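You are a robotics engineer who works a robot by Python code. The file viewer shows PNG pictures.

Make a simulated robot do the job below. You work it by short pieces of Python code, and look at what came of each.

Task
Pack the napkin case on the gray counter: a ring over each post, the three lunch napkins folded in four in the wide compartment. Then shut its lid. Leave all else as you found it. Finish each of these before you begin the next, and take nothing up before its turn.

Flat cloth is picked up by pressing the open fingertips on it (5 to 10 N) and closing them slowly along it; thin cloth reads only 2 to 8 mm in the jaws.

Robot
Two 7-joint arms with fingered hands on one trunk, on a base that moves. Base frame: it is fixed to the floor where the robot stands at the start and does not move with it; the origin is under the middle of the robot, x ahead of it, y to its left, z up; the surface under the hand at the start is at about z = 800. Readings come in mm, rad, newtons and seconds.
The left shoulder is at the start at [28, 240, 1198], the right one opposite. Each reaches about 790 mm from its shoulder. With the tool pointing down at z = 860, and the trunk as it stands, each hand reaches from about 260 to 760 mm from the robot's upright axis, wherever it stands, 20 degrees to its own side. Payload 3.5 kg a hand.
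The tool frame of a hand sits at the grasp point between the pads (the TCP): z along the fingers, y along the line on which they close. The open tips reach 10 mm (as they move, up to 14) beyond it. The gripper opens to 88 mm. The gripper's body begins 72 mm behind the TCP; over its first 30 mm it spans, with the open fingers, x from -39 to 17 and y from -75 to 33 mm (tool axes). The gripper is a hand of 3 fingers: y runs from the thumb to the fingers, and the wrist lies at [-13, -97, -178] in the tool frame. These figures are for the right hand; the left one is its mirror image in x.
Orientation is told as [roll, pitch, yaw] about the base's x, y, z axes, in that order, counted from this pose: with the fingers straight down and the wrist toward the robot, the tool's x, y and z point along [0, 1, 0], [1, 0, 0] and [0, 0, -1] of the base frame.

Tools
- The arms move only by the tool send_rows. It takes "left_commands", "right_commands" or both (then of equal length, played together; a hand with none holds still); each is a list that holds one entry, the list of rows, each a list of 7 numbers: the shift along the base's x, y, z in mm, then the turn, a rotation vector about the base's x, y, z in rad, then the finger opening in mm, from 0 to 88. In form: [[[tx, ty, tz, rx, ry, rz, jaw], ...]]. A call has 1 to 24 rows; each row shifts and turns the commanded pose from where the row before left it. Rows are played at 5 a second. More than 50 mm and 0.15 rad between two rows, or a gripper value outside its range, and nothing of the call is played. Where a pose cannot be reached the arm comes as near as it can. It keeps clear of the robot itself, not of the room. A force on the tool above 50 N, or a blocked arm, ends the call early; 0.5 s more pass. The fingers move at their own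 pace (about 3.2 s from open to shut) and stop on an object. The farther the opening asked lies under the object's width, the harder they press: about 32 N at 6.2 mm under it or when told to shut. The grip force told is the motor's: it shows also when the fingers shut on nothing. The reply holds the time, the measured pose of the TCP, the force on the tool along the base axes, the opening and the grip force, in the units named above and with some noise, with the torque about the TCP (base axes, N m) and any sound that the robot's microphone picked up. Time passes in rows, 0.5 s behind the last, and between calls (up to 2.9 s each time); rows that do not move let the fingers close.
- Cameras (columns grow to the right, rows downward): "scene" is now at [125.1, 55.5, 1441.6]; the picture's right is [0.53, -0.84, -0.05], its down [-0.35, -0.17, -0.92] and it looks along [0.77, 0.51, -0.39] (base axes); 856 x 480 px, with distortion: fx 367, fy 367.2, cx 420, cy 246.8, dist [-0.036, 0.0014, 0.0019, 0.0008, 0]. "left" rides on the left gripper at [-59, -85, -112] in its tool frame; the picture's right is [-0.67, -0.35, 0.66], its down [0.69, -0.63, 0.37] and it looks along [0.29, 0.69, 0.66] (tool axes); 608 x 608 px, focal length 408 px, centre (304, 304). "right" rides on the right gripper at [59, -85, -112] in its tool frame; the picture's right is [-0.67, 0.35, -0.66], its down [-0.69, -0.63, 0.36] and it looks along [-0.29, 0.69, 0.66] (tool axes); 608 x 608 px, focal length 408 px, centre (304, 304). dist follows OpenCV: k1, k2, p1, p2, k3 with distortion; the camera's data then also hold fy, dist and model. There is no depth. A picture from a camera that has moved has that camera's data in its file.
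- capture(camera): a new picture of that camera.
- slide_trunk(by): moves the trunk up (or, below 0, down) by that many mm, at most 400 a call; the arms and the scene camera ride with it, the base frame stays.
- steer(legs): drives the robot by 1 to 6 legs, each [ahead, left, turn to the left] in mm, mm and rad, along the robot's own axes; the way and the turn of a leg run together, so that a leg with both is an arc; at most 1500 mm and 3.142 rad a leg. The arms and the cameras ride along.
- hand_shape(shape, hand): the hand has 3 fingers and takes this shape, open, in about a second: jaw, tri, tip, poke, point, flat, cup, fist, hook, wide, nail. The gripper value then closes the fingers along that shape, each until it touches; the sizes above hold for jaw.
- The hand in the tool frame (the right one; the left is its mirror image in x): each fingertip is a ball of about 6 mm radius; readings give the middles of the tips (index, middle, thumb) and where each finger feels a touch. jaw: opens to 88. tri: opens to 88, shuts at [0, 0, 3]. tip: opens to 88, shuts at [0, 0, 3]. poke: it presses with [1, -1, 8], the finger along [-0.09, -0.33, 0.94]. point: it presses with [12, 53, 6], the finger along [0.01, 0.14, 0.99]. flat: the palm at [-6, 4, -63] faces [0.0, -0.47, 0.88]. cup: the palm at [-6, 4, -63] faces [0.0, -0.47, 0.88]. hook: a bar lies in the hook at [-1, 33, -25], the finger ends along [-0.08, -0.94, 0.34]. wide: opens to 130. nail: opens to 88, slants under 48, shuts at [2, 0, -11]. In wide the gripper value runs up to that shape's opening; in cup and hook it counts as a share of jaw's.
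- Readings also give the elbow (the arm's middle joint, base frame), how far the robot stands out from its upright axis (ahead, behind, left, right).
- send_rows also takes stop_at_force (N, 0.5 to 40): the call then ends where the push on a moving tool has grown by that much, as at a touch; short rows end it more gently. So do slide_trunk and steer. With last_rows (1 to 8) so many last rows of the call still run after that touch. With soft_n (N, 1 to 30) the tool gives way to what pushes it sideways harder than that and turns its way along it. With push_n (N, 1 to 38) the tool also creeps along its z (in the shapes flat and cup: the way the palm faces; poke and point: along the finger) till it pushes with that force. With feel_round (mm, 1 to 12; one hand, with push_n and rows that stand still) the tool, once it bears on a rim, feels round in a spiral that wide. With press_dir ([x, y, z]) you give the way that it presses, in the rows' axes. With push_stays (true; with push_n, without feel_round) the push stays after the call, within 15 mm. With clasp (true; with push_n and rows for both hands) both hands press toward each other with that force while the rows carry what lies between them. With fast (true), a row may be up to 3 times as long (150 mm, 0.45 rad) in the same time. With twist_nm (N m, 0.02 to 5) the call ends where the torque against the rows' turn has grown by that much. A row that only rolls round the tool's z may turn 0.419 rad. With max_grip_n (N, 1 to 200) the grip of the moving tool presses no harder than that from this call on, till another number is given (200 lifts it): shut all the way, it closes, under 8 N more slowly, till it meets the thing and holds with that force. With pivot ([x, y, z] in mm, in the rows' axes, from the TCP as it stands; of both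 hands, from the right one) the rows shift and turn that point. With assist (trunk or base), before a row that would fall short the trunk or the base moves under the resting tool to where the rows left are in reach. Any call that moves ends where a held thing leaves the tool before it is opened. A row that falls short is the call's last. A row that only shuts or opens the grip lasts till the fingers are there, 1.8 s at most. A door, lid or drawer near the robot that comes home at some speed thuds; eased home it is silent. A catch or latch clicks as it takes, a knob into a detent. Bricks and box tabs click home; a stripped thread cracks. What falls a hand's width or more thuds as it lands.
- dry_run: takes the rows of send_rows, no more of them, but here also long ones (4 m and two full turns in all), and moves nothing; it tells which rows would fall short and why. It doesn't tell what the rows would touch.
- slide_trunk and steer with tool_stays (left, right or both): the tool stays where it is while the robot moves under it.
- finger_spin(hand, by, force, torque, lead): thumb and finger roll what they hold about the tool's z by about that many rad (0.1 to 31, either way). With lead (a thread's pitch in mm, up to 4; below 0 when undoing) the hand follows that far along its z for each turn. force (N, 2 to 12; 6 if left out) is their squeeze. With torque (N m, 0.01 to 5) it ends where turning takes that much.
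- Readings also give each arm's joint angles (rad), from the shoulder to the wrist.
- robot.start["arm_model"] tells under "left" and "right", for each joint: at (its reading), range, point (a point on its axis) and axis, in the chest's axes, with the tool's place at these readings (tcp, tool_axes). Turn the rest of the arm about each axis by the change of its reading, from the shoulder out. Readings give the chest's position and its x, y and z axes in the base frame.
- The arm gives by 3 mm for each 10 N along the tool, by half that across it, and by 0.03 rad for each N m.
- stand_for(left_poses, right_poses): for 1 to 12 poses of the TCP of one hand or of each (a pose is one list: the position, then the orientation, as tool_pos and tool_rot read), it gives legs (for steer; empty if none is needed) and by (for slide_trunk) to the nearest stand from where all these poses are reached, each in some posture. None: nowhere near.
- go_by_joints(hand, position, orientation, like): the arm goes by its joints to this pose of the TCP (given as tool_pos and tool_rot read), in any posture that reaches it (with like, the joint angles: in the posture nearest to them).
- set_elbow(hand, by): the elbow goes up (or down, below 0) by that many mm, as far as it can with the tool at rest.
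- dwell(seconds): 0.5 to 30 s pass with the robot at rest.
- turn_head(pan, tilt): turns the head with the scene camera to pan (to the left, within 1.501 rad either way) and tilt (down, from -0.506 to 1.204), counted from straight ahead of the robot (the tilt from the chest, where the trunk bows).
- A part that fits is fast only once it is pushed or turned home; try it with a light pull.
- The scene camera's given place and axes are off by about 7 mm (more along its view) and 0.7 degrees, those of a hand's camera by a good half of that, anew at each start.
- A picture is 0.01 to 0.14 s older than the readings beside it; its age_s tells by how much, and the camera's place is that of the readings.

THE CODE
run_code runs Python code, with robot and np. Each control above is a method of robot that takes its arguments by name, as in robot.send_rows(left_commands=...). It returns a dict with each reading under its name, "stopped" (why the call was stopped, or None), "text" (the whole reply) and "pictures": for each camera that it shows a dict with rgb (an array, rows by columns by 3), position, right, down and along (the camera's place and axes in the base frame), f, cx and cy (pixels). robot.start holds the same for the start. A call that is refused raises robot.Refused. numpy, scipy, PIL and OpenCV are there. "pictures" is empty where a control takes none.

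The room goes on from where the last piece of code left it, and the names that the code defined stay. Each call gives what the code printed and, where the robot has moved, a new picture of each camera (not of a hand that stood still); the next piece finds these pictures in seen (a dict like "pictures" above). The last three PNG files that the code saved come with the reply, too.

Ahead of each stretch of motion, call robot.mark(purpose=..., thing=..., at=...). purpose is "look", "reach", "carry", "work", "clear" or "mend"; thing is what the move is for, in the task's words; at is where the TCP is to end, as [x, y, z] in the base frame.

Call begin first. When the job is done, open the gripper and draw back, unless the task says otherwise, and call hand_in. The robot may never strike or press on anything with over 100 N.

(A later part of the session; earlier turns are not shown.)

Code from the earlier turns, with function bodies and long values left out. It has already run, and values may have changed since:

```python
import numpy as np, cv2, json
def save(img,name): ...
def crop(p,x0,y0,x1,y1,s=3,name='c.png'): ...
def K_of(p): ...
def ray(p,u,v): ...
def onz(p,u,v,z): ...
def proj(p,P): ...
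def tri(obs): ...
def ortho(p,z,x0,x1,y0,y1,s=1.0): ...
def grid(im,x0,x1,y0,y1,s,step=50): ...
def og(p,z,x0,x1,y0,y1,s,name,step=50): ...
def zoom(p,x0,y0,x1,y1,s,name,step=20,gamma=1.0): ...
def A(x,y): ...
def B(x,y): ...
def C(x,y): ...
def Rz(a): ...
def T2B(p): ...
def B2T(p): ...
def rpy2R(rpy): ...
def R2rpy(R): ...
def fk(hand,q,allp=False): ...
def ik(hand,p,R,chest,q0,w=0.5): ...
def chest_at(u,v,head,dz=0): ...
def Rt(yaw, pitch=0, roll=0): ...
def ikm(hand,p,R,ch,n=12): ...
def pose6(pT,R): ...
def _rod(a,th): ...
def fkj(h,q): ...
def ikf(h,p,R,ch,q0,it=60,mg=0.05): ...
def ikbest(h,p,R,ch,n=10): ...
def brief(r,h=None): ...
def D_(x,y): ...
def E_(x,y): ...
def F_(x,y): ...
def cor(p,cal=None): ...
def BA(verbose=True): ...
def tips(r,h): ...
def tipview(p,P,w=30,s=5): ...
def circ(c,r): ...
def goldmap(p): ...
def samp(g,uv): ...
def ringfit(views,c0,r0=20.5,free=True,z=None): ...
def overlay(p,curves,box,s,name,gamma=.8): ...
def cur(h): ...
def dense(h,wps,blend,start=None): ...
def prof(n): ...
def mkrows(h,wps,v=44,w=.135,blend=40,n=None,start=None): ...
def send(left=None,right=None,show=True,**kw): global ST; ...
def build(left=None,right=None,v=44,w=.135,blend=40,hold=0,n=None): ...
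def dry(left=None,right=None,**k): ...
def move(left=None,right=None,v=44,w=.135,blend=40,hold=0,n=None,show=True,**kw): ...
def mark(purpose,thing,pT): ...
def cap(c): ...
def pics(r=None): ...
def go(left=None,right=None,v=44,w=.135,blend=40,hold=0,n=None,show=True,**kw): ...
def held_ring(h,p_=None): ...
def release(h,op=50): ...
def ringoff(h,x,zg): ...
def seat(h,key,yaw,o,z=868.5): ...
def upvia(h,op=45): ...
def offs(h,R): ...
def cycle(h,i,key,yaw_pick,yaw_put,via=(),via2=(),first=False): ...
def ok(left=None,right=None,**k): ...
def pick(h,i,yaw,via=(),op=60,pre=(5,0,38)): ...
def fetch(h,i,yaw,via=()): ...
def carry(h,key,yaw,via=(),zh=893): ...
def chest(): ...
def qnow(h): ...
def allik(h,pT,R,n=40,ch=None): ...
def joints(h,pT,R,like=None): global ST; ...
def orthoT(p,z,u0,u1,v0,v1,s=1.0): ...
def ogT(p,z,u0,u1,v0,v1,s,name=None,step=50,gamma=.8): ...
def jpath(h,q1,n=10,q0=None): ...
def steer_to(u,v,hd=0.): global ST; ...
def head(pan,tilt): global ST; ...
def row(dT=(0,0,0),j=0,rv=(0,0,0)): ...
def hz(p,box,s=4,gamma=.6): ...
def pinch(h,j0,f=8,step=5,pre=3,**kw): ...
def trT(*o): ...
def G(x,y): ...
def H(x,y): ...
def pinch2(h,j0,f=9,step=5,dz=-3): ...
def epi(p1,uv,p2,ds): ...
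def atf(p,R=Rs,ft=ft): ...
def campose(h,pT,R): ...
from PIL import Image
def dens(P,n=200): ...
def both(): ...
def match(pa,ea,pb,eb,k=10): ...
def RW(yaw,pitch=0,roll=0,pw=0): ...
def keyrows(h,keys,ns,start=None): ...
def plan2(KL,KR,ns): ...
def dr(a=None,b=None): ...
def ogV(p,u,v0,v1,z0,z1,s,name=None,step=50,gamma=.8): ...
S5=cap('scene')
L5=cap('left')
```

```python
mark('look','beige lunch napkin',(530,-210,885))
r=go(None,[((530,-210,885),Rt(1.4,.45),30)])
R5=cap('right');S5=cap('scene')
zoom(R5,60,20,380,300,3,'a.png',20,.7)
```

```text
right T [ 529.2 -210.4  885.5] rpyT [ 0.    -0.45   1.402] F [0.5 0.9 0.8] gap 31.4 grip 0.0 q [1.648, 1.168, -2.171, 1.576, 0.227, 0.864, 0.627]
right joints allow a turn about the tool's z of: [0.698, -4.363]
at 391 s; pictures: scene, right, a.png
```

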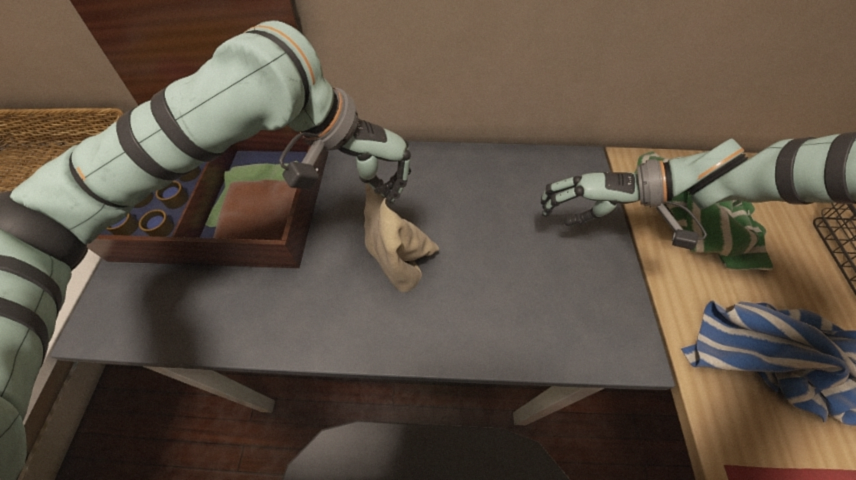

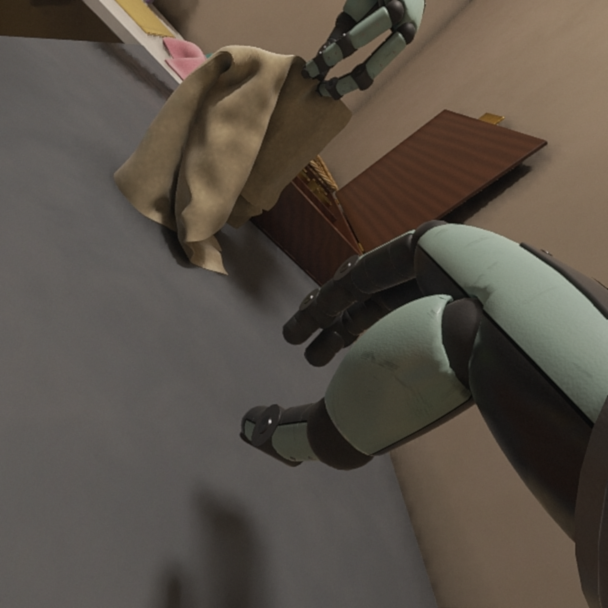

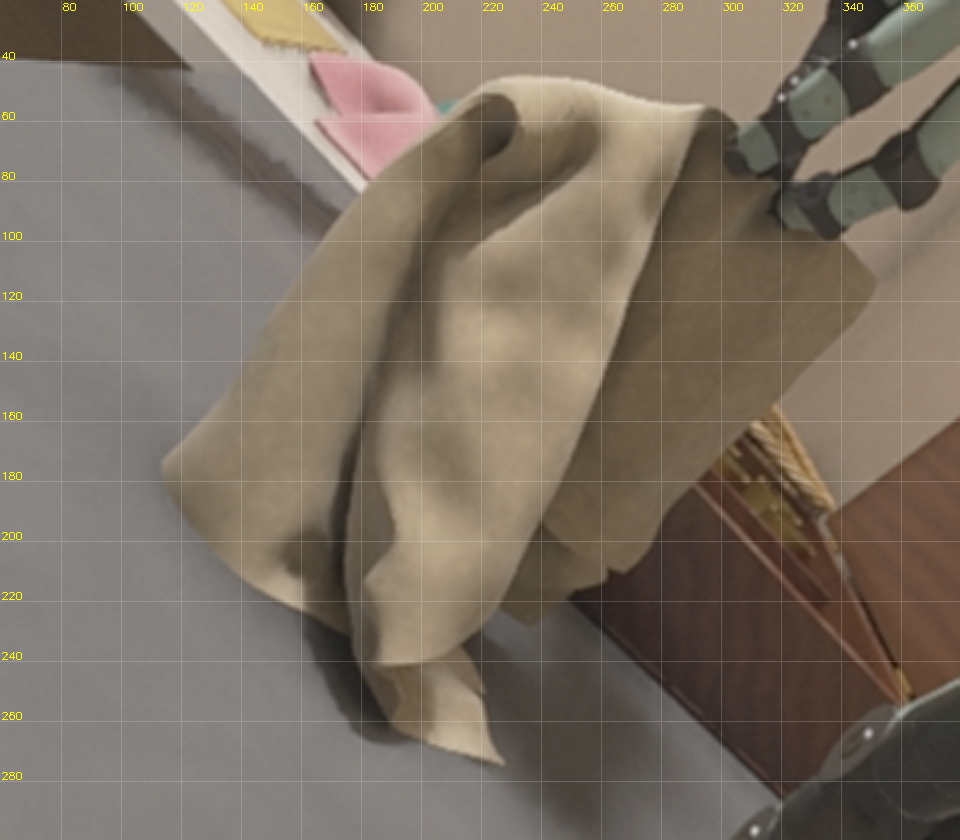

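```python
print(trT((S5,438,249),(R5,227,274)),trT((S5,438,249),(R5,190,262)))
KL=[((480,45,1075),Rt(-1.15,-.05),0)]
a,_=keyrows('left',KL,[8]);d=dr(a);print(d)
mark('mend','beige lunch napkin',(480,45,1075))
r=send(a+[row(j=0)]*6)
R5=cap('right');S5=cap('scene')
zoom(R5,100,0,420,280,3,'a.png',20,.7);zoom(S5,330,110,470,290,6,'b.png',10,.8)
```

```text
(array([522.6, -24.7, 811.3]), [10.4, 22.8]) (array([508.1, -24. , 805.8]), [1.6, 3.8])
OK
left T [ 479.8   45.  1074.4] rpyT [-0.002  0.049 -1.15 ] F [-2.9 -2.1 -1.6] gap 0.7 grip 20.1 q [1.328, 0.897, -0.705, 1.988, 2.026, -1.681, 0.674]
left joints allow a turn about the tool's z of: [1.222, -2.443]
at 394 s; pictures: scene, left, a.png, b.png
```

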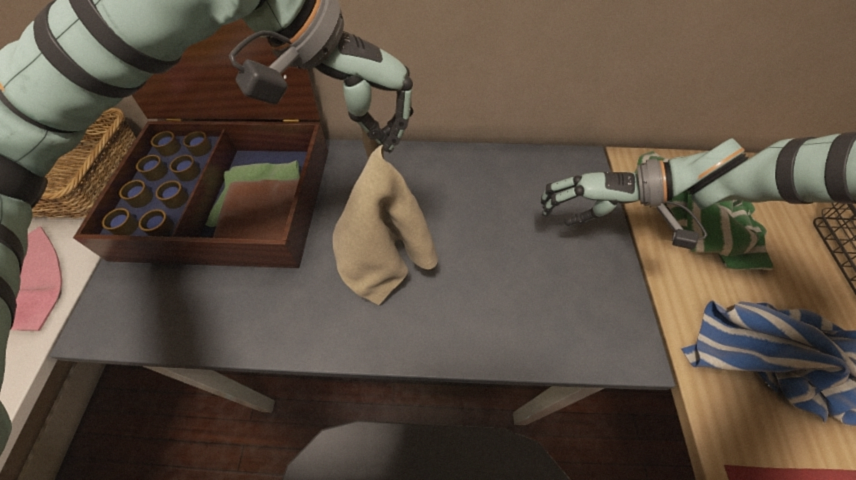

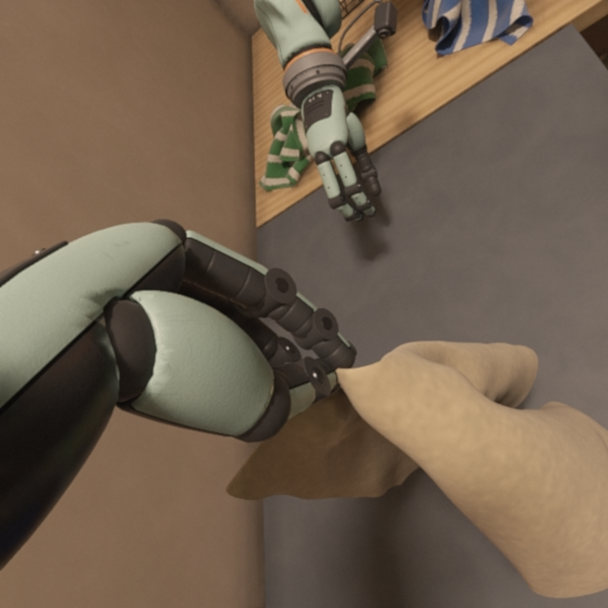

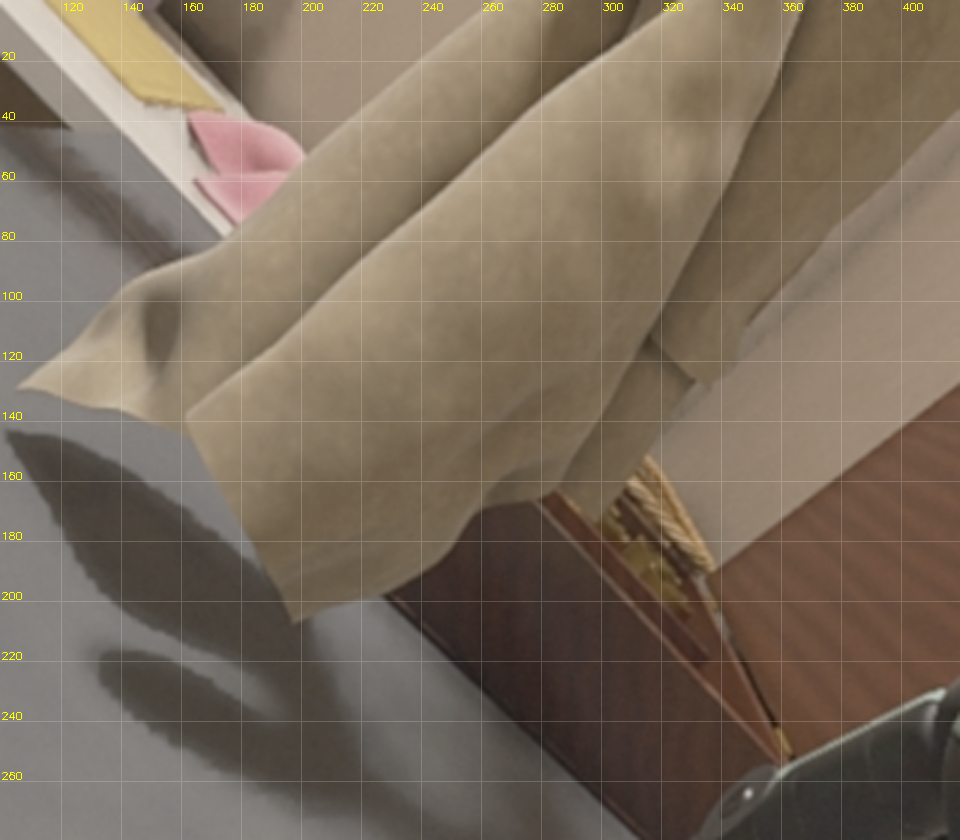

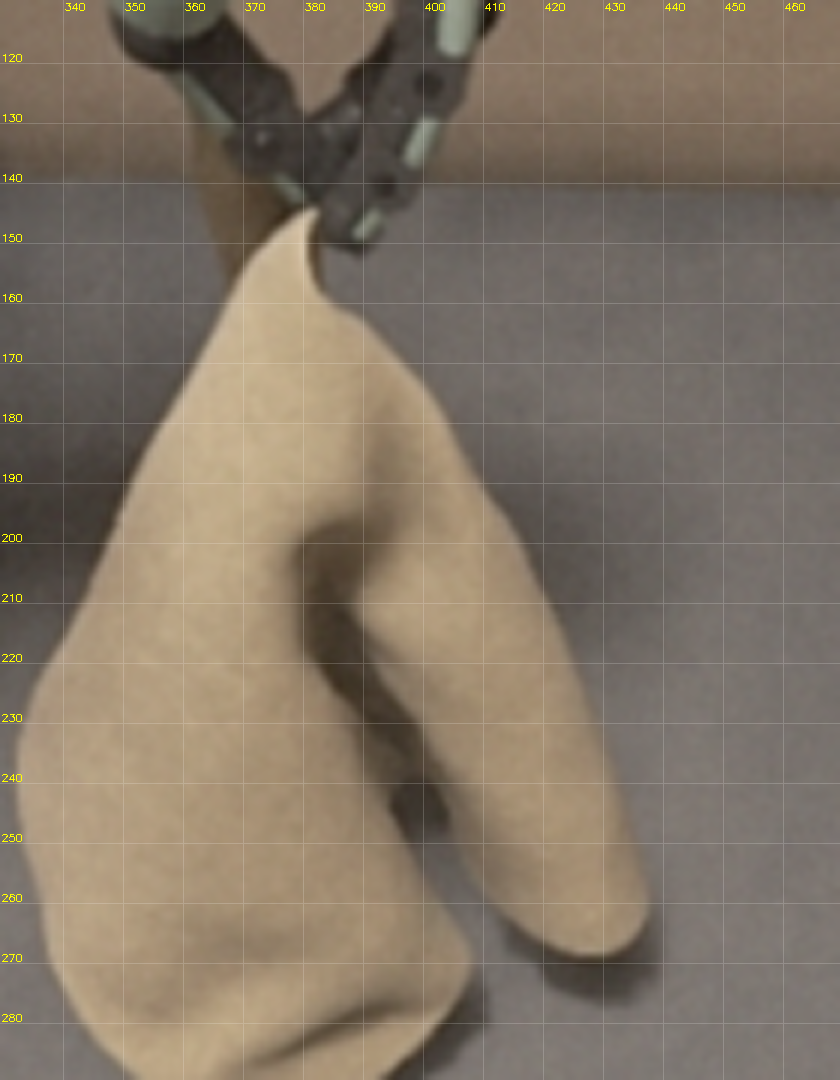

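```python
R5=cap('right');S5=cap('scene');L5=cap('left')
def along(p,x,y,vs):
    o=B2T(cor(p)['position']);P=B2T(onz(cor(p),x,y,800));d=P-o
    return [o+d*(v-o[1])/d[1] for v in vs]
zoom(R5,90,60,350,280,4,'a.png',20,.7);zoom(S5,390,200,450,290,10,'b.png',10,.8);zoom(L5,380,310,608,480,4,'c.png',20,.7)
for nm,(x,y) in dict(C4=(198,207),bend=(162,138),e=(240,190)).items():
    for P in along(R5,x,y,[-40,-25,-10,5,20]):
        print(nm,P.round(),np.round(proj(cor(S5),T2B(P))),np.round(proj(cor(L5),T2B(P))))
```

```text
C4 [484. -40. 852.] [[449. 245.]] [[465. 341.]]
C4 [486. -25. 847.] [[439. 246.]] [[469. 359.]]
C4 [487. -10. 842.] [[430. 246.]] [[474. 378.]]
C4 [489.   5. 837.] [[421. 246.]] [[479. 398.]]
C4 [491.  20. 832.] [[412. 247.]] [[484. 417.]]
bend [438. -40. 871.] [[449. 265.]] [[514. 315.]]
bend [438. -25. 867.] [[439. 266.]] [[523. 335.]]
bend [437. -10. 862.] [[429. 267.]] [[532. 354.]]
bend [437.   5. 858.] [[419. 268.]] [[542. 375.]]
bend [436.  20. 854.] [[409. 270.]] [[551. 396.]]
e [496. -40. 882.] [[450. 228.]] [[437. 335.]]
e [498. -25. 879.] [[440. 228.]] [[440. 354.]]
e [501. -10. 875.] [[430. 228.]] [[443. 374.]]
e [503.   5. 872.] [[421. 227.]] [[447. 394.]]
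e [506.  20. 868.] [[412. 227.]] [[450. 414.]]
at 395 s; pictures: a.png, b.png, c.png
```

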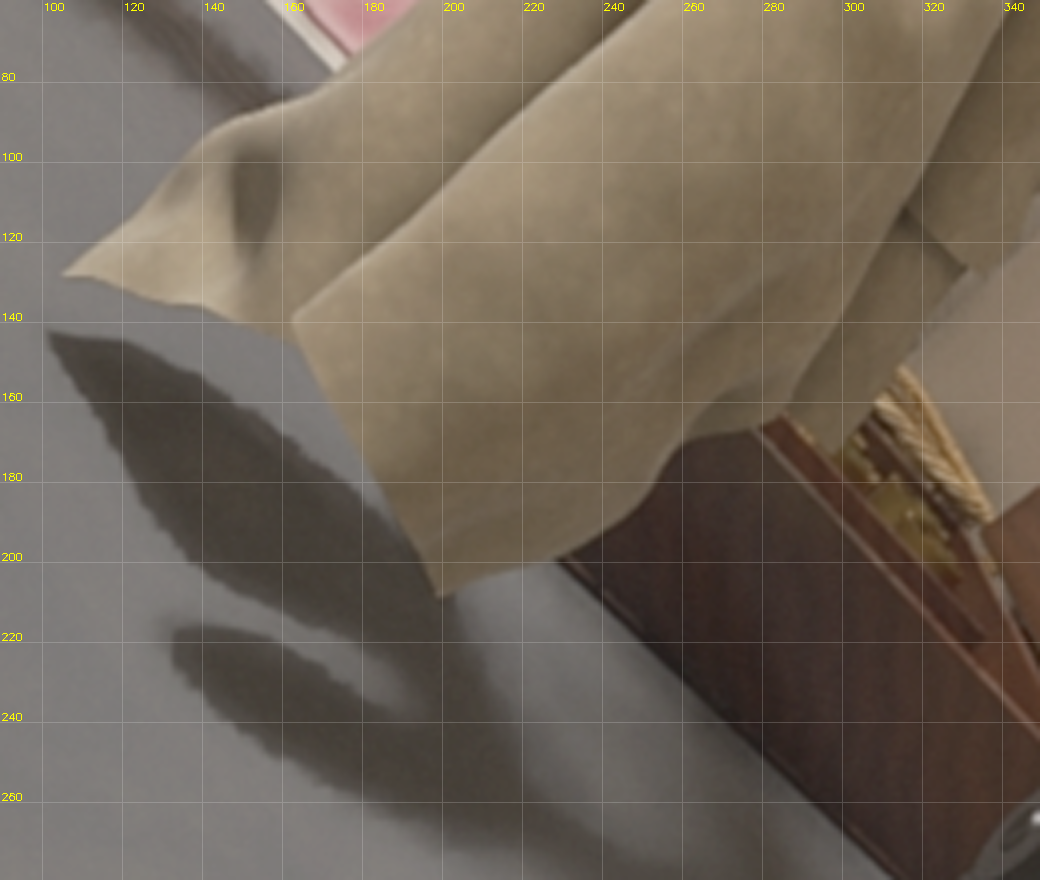

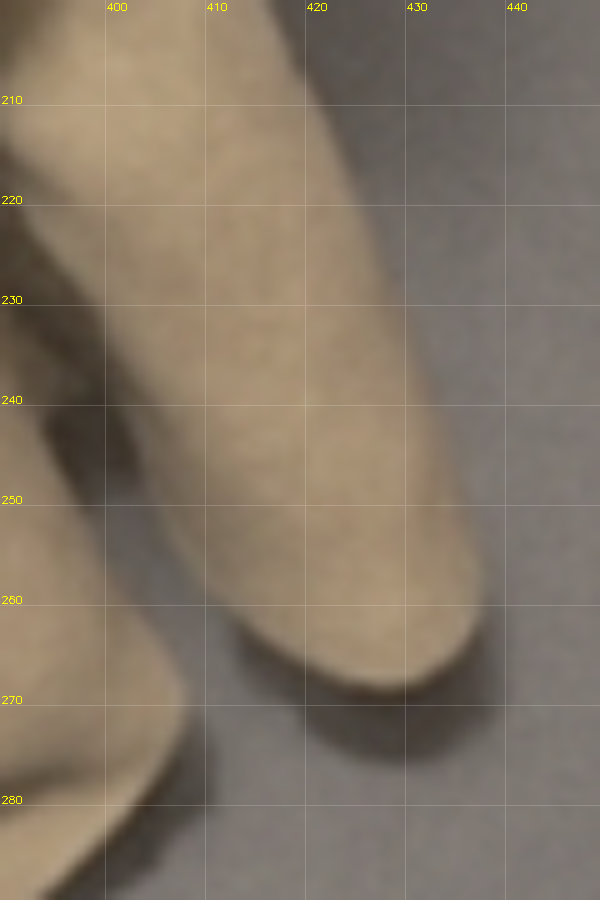

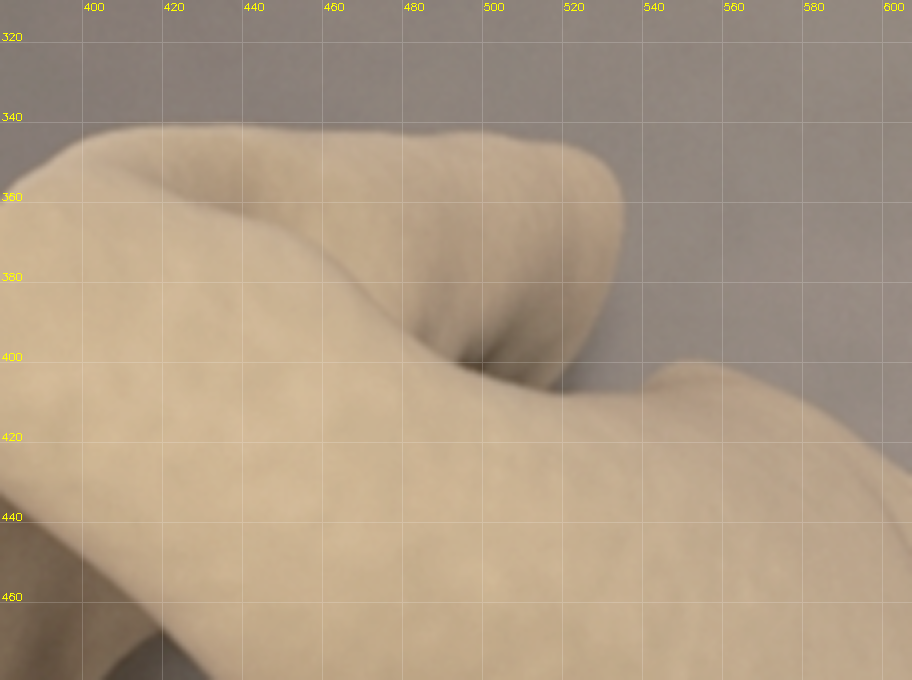

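```python
KL=[((490,40,1125),Rt(-2.25,0),0)]
KR=[((470,-140,915),Rt(.4,0,1.5),36)]
a,b=plan2(KL,KR,[14]);d=dr(a,b);print(d)
```

```text
dist [321. 317. 313. 309. 306. 302. 299. 296. 292. 289. 287. 284. 282. 279.
 277.]
max step 6.9 0.114
every row is in reach
left fingertips at the last pose, as now bent (base frame): [[431.0, 215.0, 1123.0], [449.0, 208.0, 1123.0], [440.0, 214.0, 1125.0]]
right fingertips at the last pose, as now bent (base frame): [[502.0, 58.0, 920.0], [502.0, 57.0, 906.0], [472.0, 27.0, 915.0]]
OK
at 395 s; pictures: scene
```

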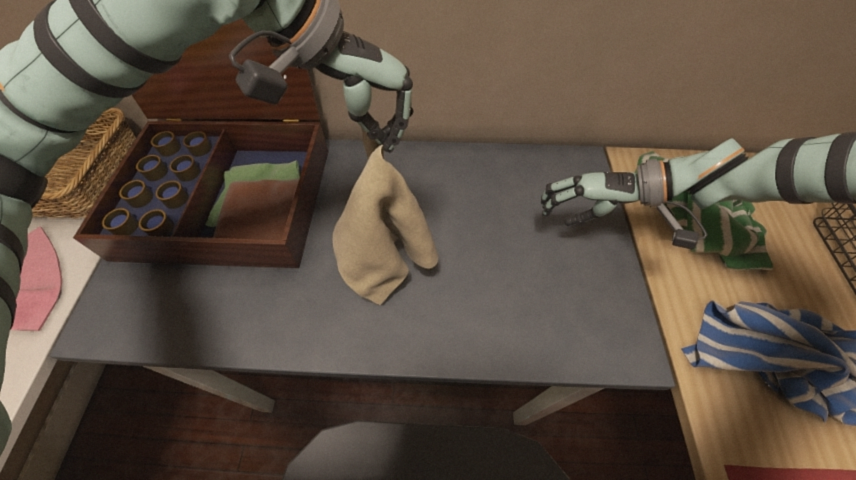

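```python
mark('mend','beige lunch napkin',(470,-140,915))
r=send(a+[row(j=0)]*5,b+[row(j=36)]*5);print(r['stopped'])
```

```text
left T [ 489.9   40.4 1125. ] rpyT [ 0.005 -0.005 -2.243] F [-3.2 -1.7 -3.4] gap 0.7 grip 20.1 q [1.524, 0.689, -0.71, 1.431, 2.855, -2.231, -0.225]
right T [ 470.1 -139.5  914.3] rpyT [1.496 0.    0.401] F [1.1 3.1 0.4] gap 36.6 grip 0.1 q [1.44, 1.087, -2.145, 1.689, 0.688, 1.119, 1.477]
left joints allow a turn about the tool's z of: [0.0, -3.491] | right joints allow a turn about the tool's z of: [1.047, -1.745]
None
at 400 s; pictures: scene, right, left
```

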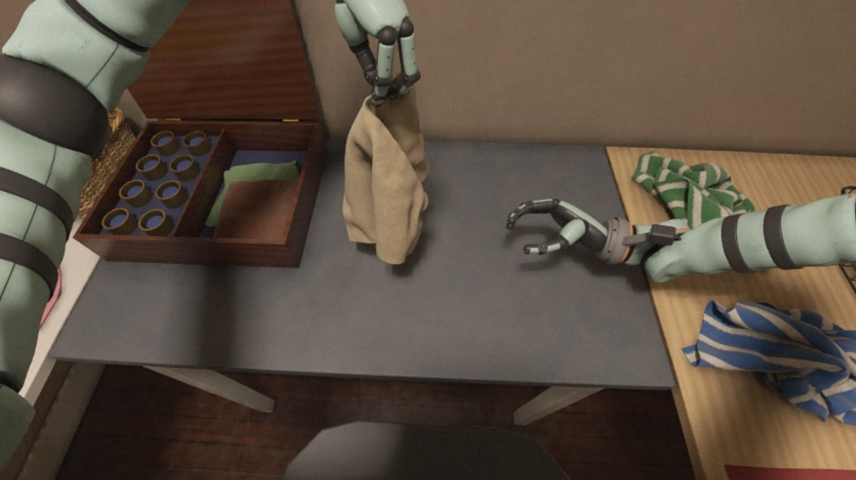

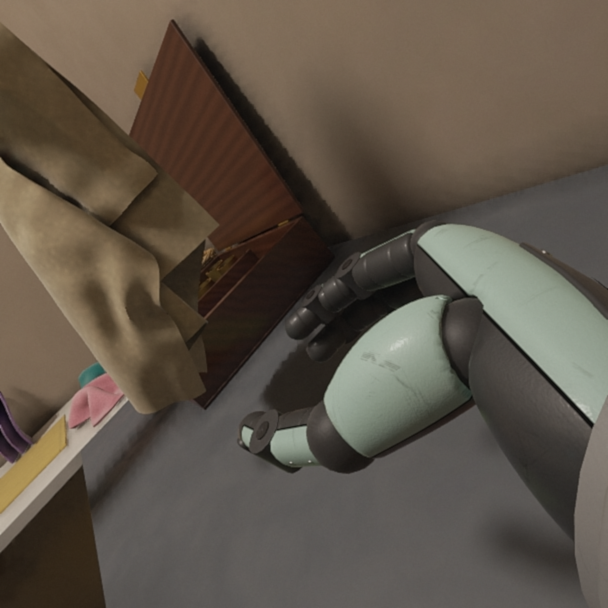

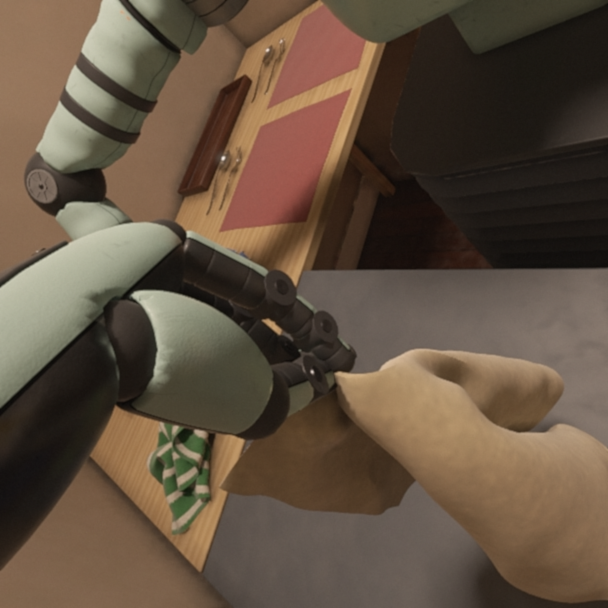

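```python
R5=cap('right');S5=cap('scene');L5=cap('left')
zoom(R5,40,120,260,430,3,'a.png',20,.7);zoom(S5,335,100,445,280,6,'b.png',10,.7)
```

```text
at 400 s; pictures: a.png, b.png
```

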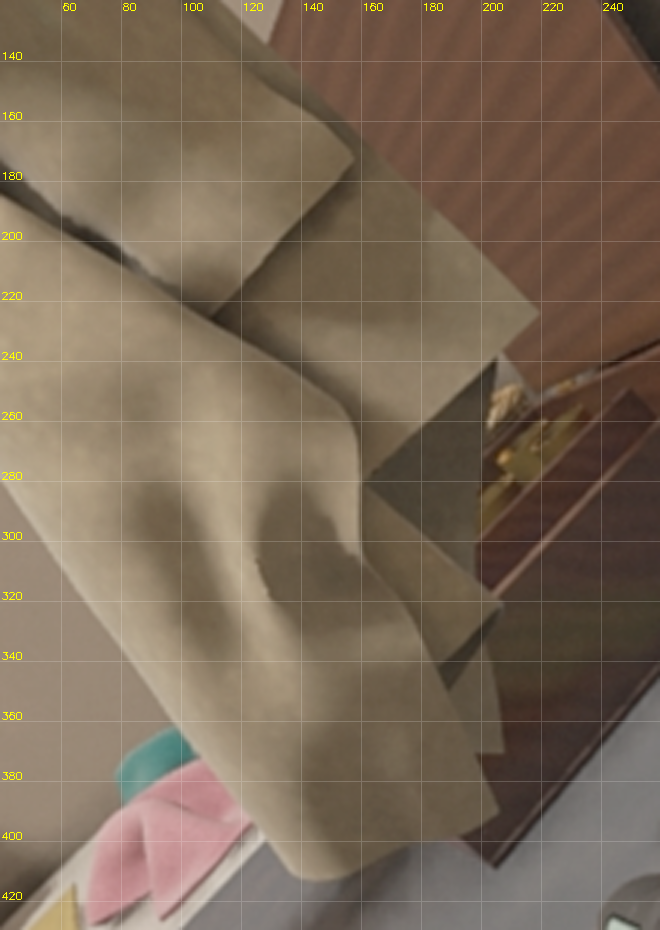

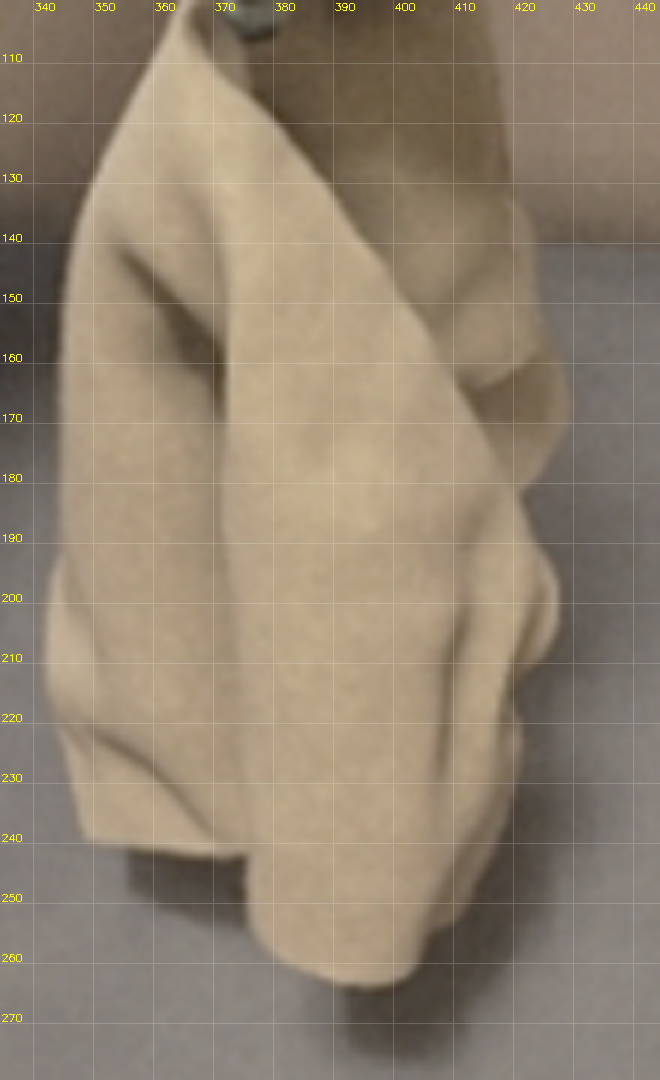

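```python
for nm,s_,r_ in [('A',(424,158),(157,172)),('B',(429.5,168),(219,224)),('B2',(428,163),(219,224)),('C4',(410,253),(206,391)),('C4b',(417,240),(206,391)),('C3',(349,239),(207,370)),('bend',(396,263.5),(142,412)),('bulge',(427.5,200),(155,257)),('Bhem',(421,181),(165,277)),('Ahem',(412,164),(112,224))]:
    print(nm,trT((S5,*s_),(R5,*r_)))
for P in along(R5,206,391,[-30,-15,0,15,30,45]): print(P.round(),np.round(proj(cor(S5),T2B(P))))
for P in along(R5,219,224,[-30,-15,0,15,30,45]): print(P.round(),np.round(proj(cor(S5),T2B(P))),np.round(proj(cor(L5),T2B(P))))
Image.fromarray(L5['rgb']).save('l.png')
```

```text
A (array([ 529.9,   -2.1, 1007.1]), [7.3, 14.8])
B (array([543.2,  -6.1, 963.1]), [0.4, 0.8])
B2 (array([547. ,  -2.9, 964.9]), [1.8, 3.7])
C4 (array([454.9,  19.1, 880.3]), [2.9, 6.1])
C4b (array([461.6,   8.3, 889.2]), [3.4, 7.4])
C3 (array([482.9, 118. , 862.1]), [0.4, 0.6])
bend (array([419.9,  35.5, 902.6]), [0.5, 1.0])
bulge (array([488.9,  -6.8, 970.5]), [6.3, 13.2])
Bhem (array([501. ,   5.6, 967.7]), [7.0, 14.0])
Ahem (array([ 498.9,   15.9, 1010.3]), [2.6, 5.0])
[454. -30. 899.] [[443. 245.]]
[455. -15. 894.] [[433. 246.]]
[457.   0. 889.] [[423. 247.]]
[458.  15. 884.] [[413. 247.]]
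[460.  30. 879.] [[403. 248.]]
[461.  45. 874.] [[393. 248.]]
[534. -30. 965.] [[446. 172.]] [[372. 476.]]
[540. -15. 964.] [[436. 169.]] [[388. 493.]]
[546.   0. 963.] [[425. 166.]] [[405. 512.]]
[553.  15. 962.] [[415. 163.]] [[424. 533.]]
[559.  30. 961.] [[405. 160.]] [[444. 555.]]
[565.  45. 960.] [[395. 157.]] [[466. 580.]]
at 400 s; pictures: l.png
```

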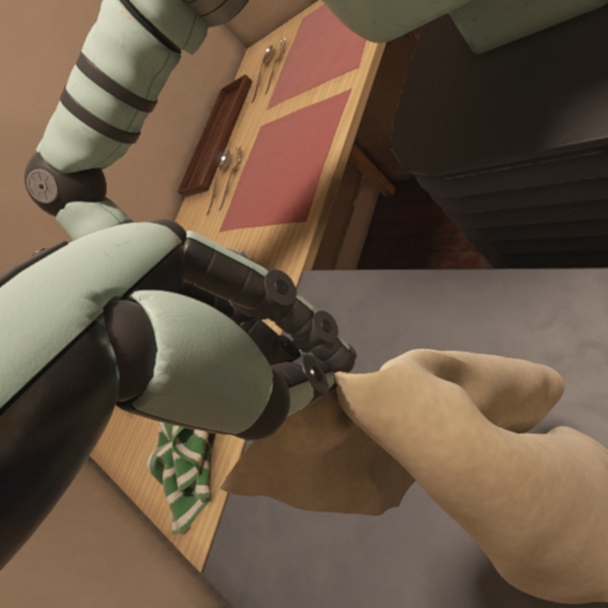

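```python
for yw in (.7,.6,.5):
    Rr_=Rt(yw,0,1.5);d=np.array([-np.sin(yw),np.cos(yw),0])
    g=np.array([534,2,978.]);pre=g-d*65
    o=ok(None,[(pre,Rr_,40),(g,Rr_,40)]);print(yw,o)
    if o=='OK':break
mark('reach','beige lunch napkin',g)
if o=='OK': r=go(None,[(pre,Rr_,40)],v=34,hold=3)
R6=cap('right');S6=cap('scene');L6=cap('left')
zoom(R6,60,140,360,480,3,'a.png',20,.7);zoom(S6,370,100,480,220,8,'b.png',10,.7)
```

```text
0.7 OK
right T [575.9 -46.7 978.2] rpyT [ 1.501 -0.002  0.696] F [0.9 2.3 0.3] gap 39.6 grip 0.0 q [1.609, 0.644, -2.136, 1.016, 0.408, 1.435, 1.948]
right joints allow a turn about the tool's z of: [1.047, -0.698]
at 402 s; pictures: scene, right, a.png, b.png
```

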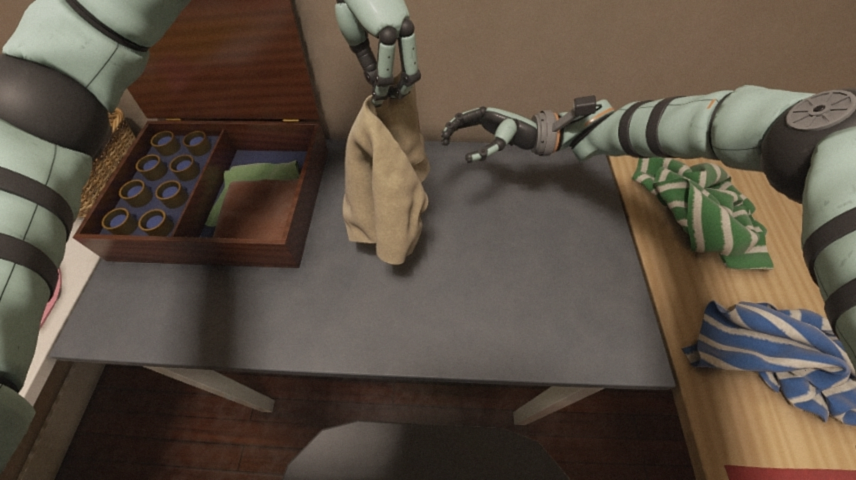

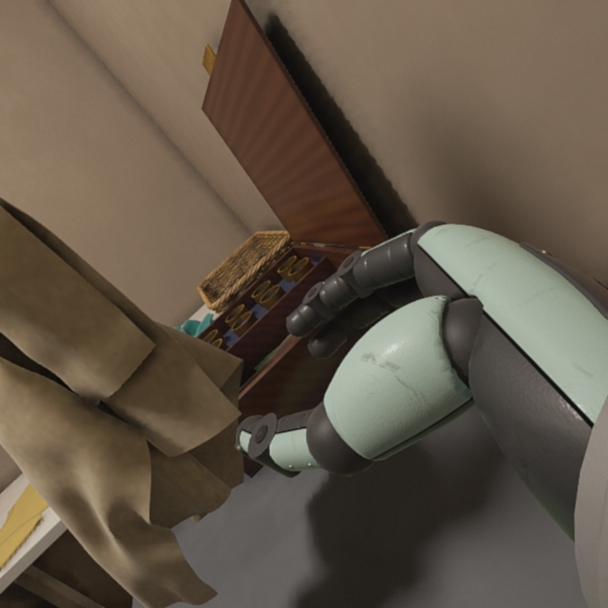

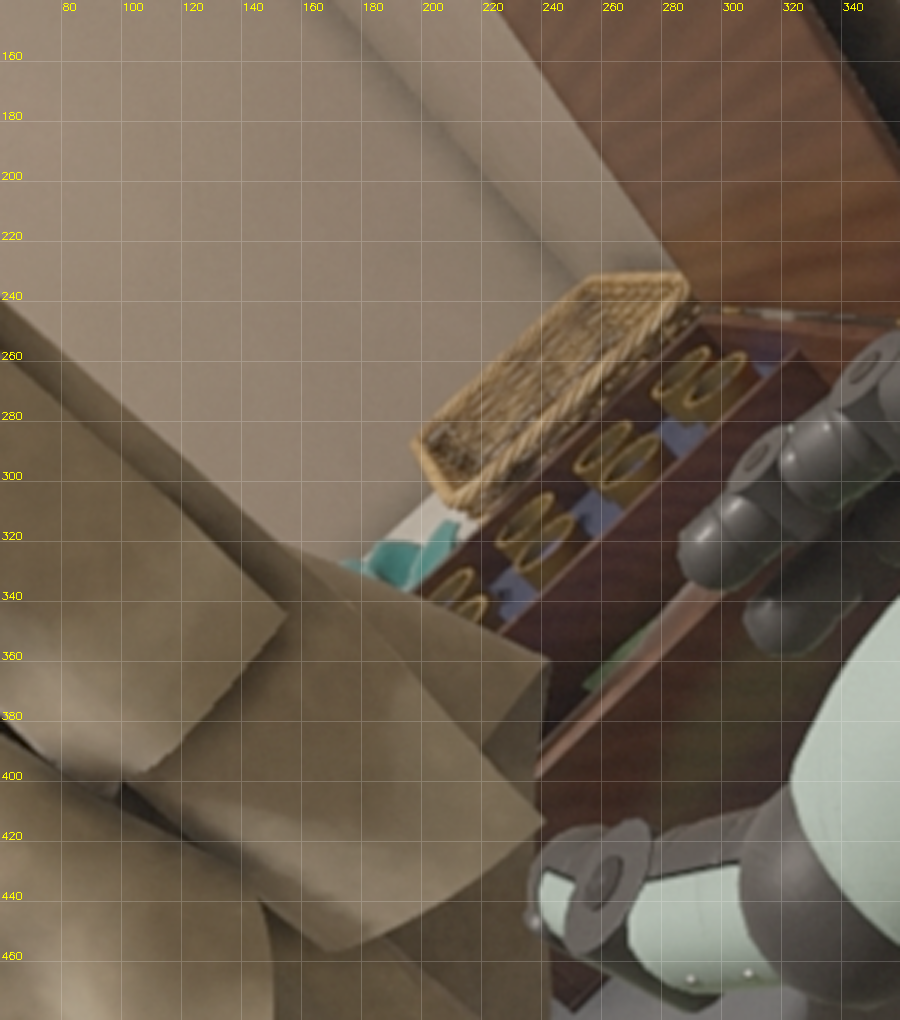

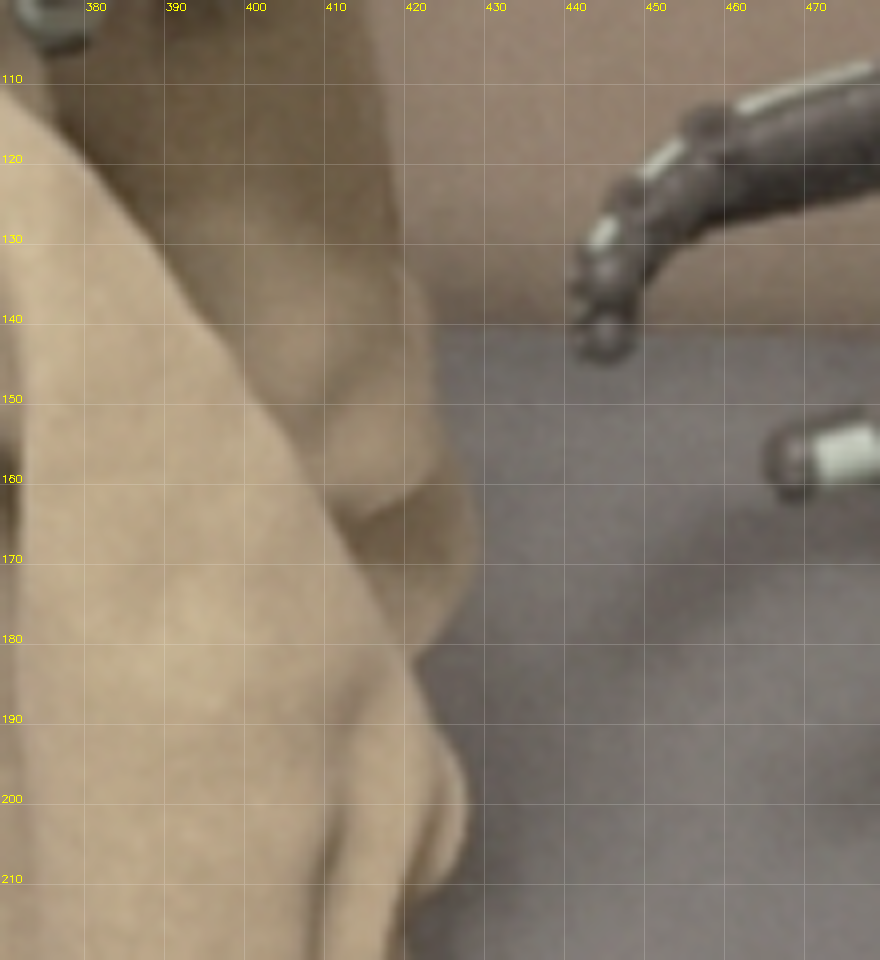

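```python
print('B',trT((R6,241,413.5),(R5,219,224)),trT((R6,241,413.5),(R5,219,224),(S6,428,166)))
print('A',trT((R6,155,344),(R5,157,172)))
print('C4',trT((R6,217,594),(R5,206,391)))
print('hem');match(R6,[(241,413.5),(220,432),(200,444),(172,456)],R5,[(219,224),(205,237),(185,256),(162,281)],5)
print('edge');match(R6,[(241,413.5),(218,386),(195,360),(175,338)],R5,[(219,224),(190,195),(160,165),(130,135)],4)
print('other',trT((R6,243,360),(R5,207,322)))
```

```text
B (array([543.7,  -5.7, 963.6]), [0.3, 0.2]) (array([544.4,  -4. , 963.6]), [2.6, 0.5, 0.9])
A (array([ 539.2,    2.7, 1014.1]), [0.1, 0.0])
C4 (array([457.8,  16.6, 884.2]), [1.3, 1.1])
hem
241 414 -> [218.5 224.5] (array([543.5,  -5.1, 963.4]), [0.1, 0.0])
226 427 -> [208.6 233.7] (array([533.9,  -4.2, 963.4]), [0.1, 0.0])
209 439 -> [196.2 245.2] (array([5.234e+02, 9.000e-01, 9.630e+02]), [0.1, 0.1])
191 448 -> [181.6 259.4] (array([511.7,  10.1, 962.2]), [0.1, 0.1])
172 456 -> [163.3 279.4] (array([496.7,  27.4, 959.5]), [0.0, 0.0])
edge
241 413 -> [219. 224.] (array([543.7,  -5.7, 963.6]), [0.3, 0.2])
220 388 -> [202.5 207.5] (array([ 5.449e+02, -8.000e-01,  9.786e+02]), [0.3, 0.2])
197 363 -> [185.3 190.3] (array([545.7,   3.1, 994.1]), [0.2, 0.1])
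175 338 -> [168.9 173.9] (array([ 546.4,    7.1, 1009.1]), [0.0, 0.0])
other (array([544.3, 267.1, 874.3]), [11.3, 10.1])
at 402 s; pictures: none, as the robot has not moved
```

```python
g=np.array([531,0,981.])
for yw in (.9,.8,.7):
    W=[((552,-22,980),Rt((yw+.7)/2,0,1.52),40),(g,Rt(yw,0,1.55),40)]
    o=ok(None,W,v=20,blend=15);print(yw,o)
    if o=='OK':break
mark('reach','beige lunch napkin',g)
r=go(None,W,v=20,blend=15,hold=1)
R7=cap('right');zoom(R7,160,240,400,500,3,'a.png',20,.7)
r=send(right=[row(j=j) for j in (32,24,16,8,0,0,0,0)]);print(r['right_fingertips'])
```

```text
0.9 OK
right T [ 5.312e+02 -1.000e-01  9.812e+02] rpyT [1.552 0.004 0.901] F [0.3 1.6 0.7] gap 39.6 grip 0.1 q [1.63, 0.52, -2.147, 1.0, 0.328, 1.557, 1.936]
right joints allow a turn about the tool's z of: [1.047, -0.698]
right T [ 5.312e+02 -1.000e-01  9.812e+02] rpyT [1.552 0.004 0.901] F [0.1 1.6 0.4] gap 0.0 grip 20.1 q [1.63, 0.522, -2.147, 1.0, 0.328, 1.557, 1.936]
right joints allow a turn about the tool's z of: [1.047, -0.698]
[[5.3, 4.6, 4.3], [-9.3, 1.6, 2.4], [0.0, -3.5, 3.5]]
at 408 s; pictures: scene, right, a.png
```

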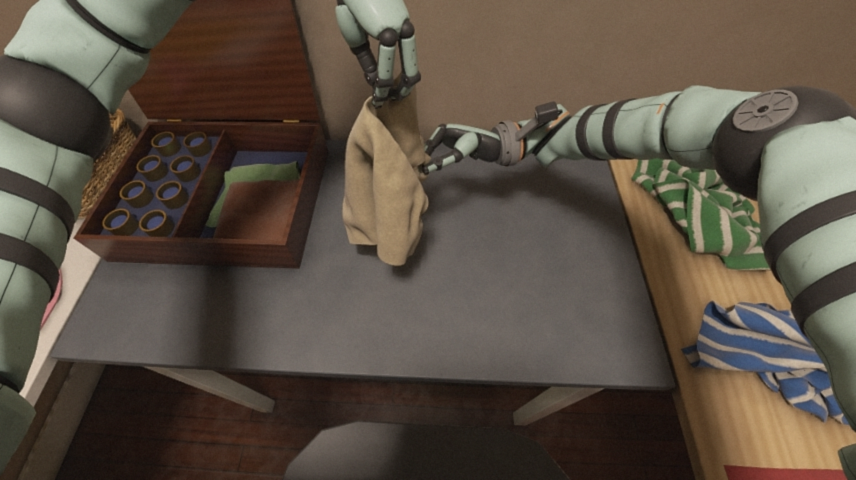

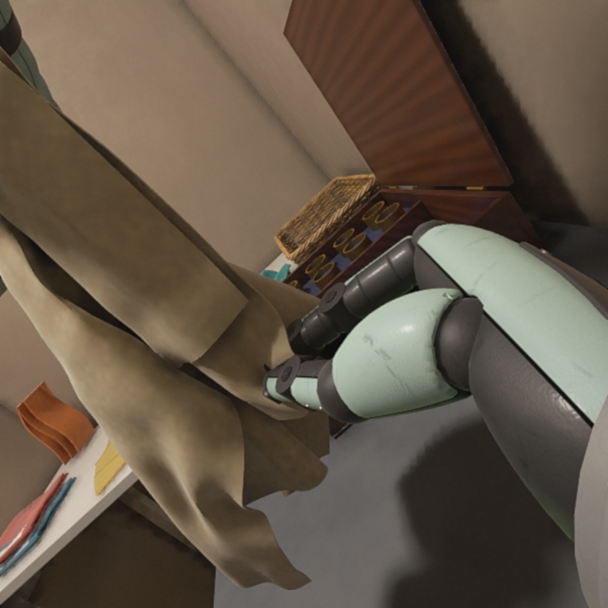

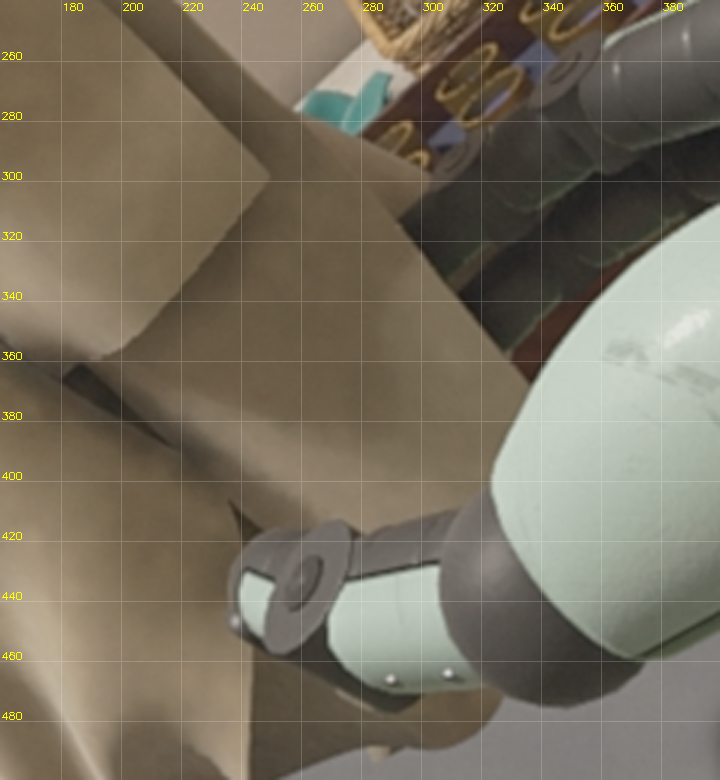

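```python
R7=cap('right');zoom(R7,220,290,360,440,7,'a.png',20,.6)
S7=cap('scene');zoom(S7,400,115,480,195,11,'b.png',10,.6)
r=robot.dwell(seconds=0.5);ST=r;print(r['right_finger_gap'],r['right_fingertips'],r['right_finger_force'],[l for l in r['text'].split('\n') if 'touch' in l])
```

```text
0.0 [[5.3, 4.6, 4.3], [-8.2, 0.4, 2.9], [0.0, -3.5, 3.5]] 20.0 []
at 410 s; pictures: scene, a.png, b.png
```

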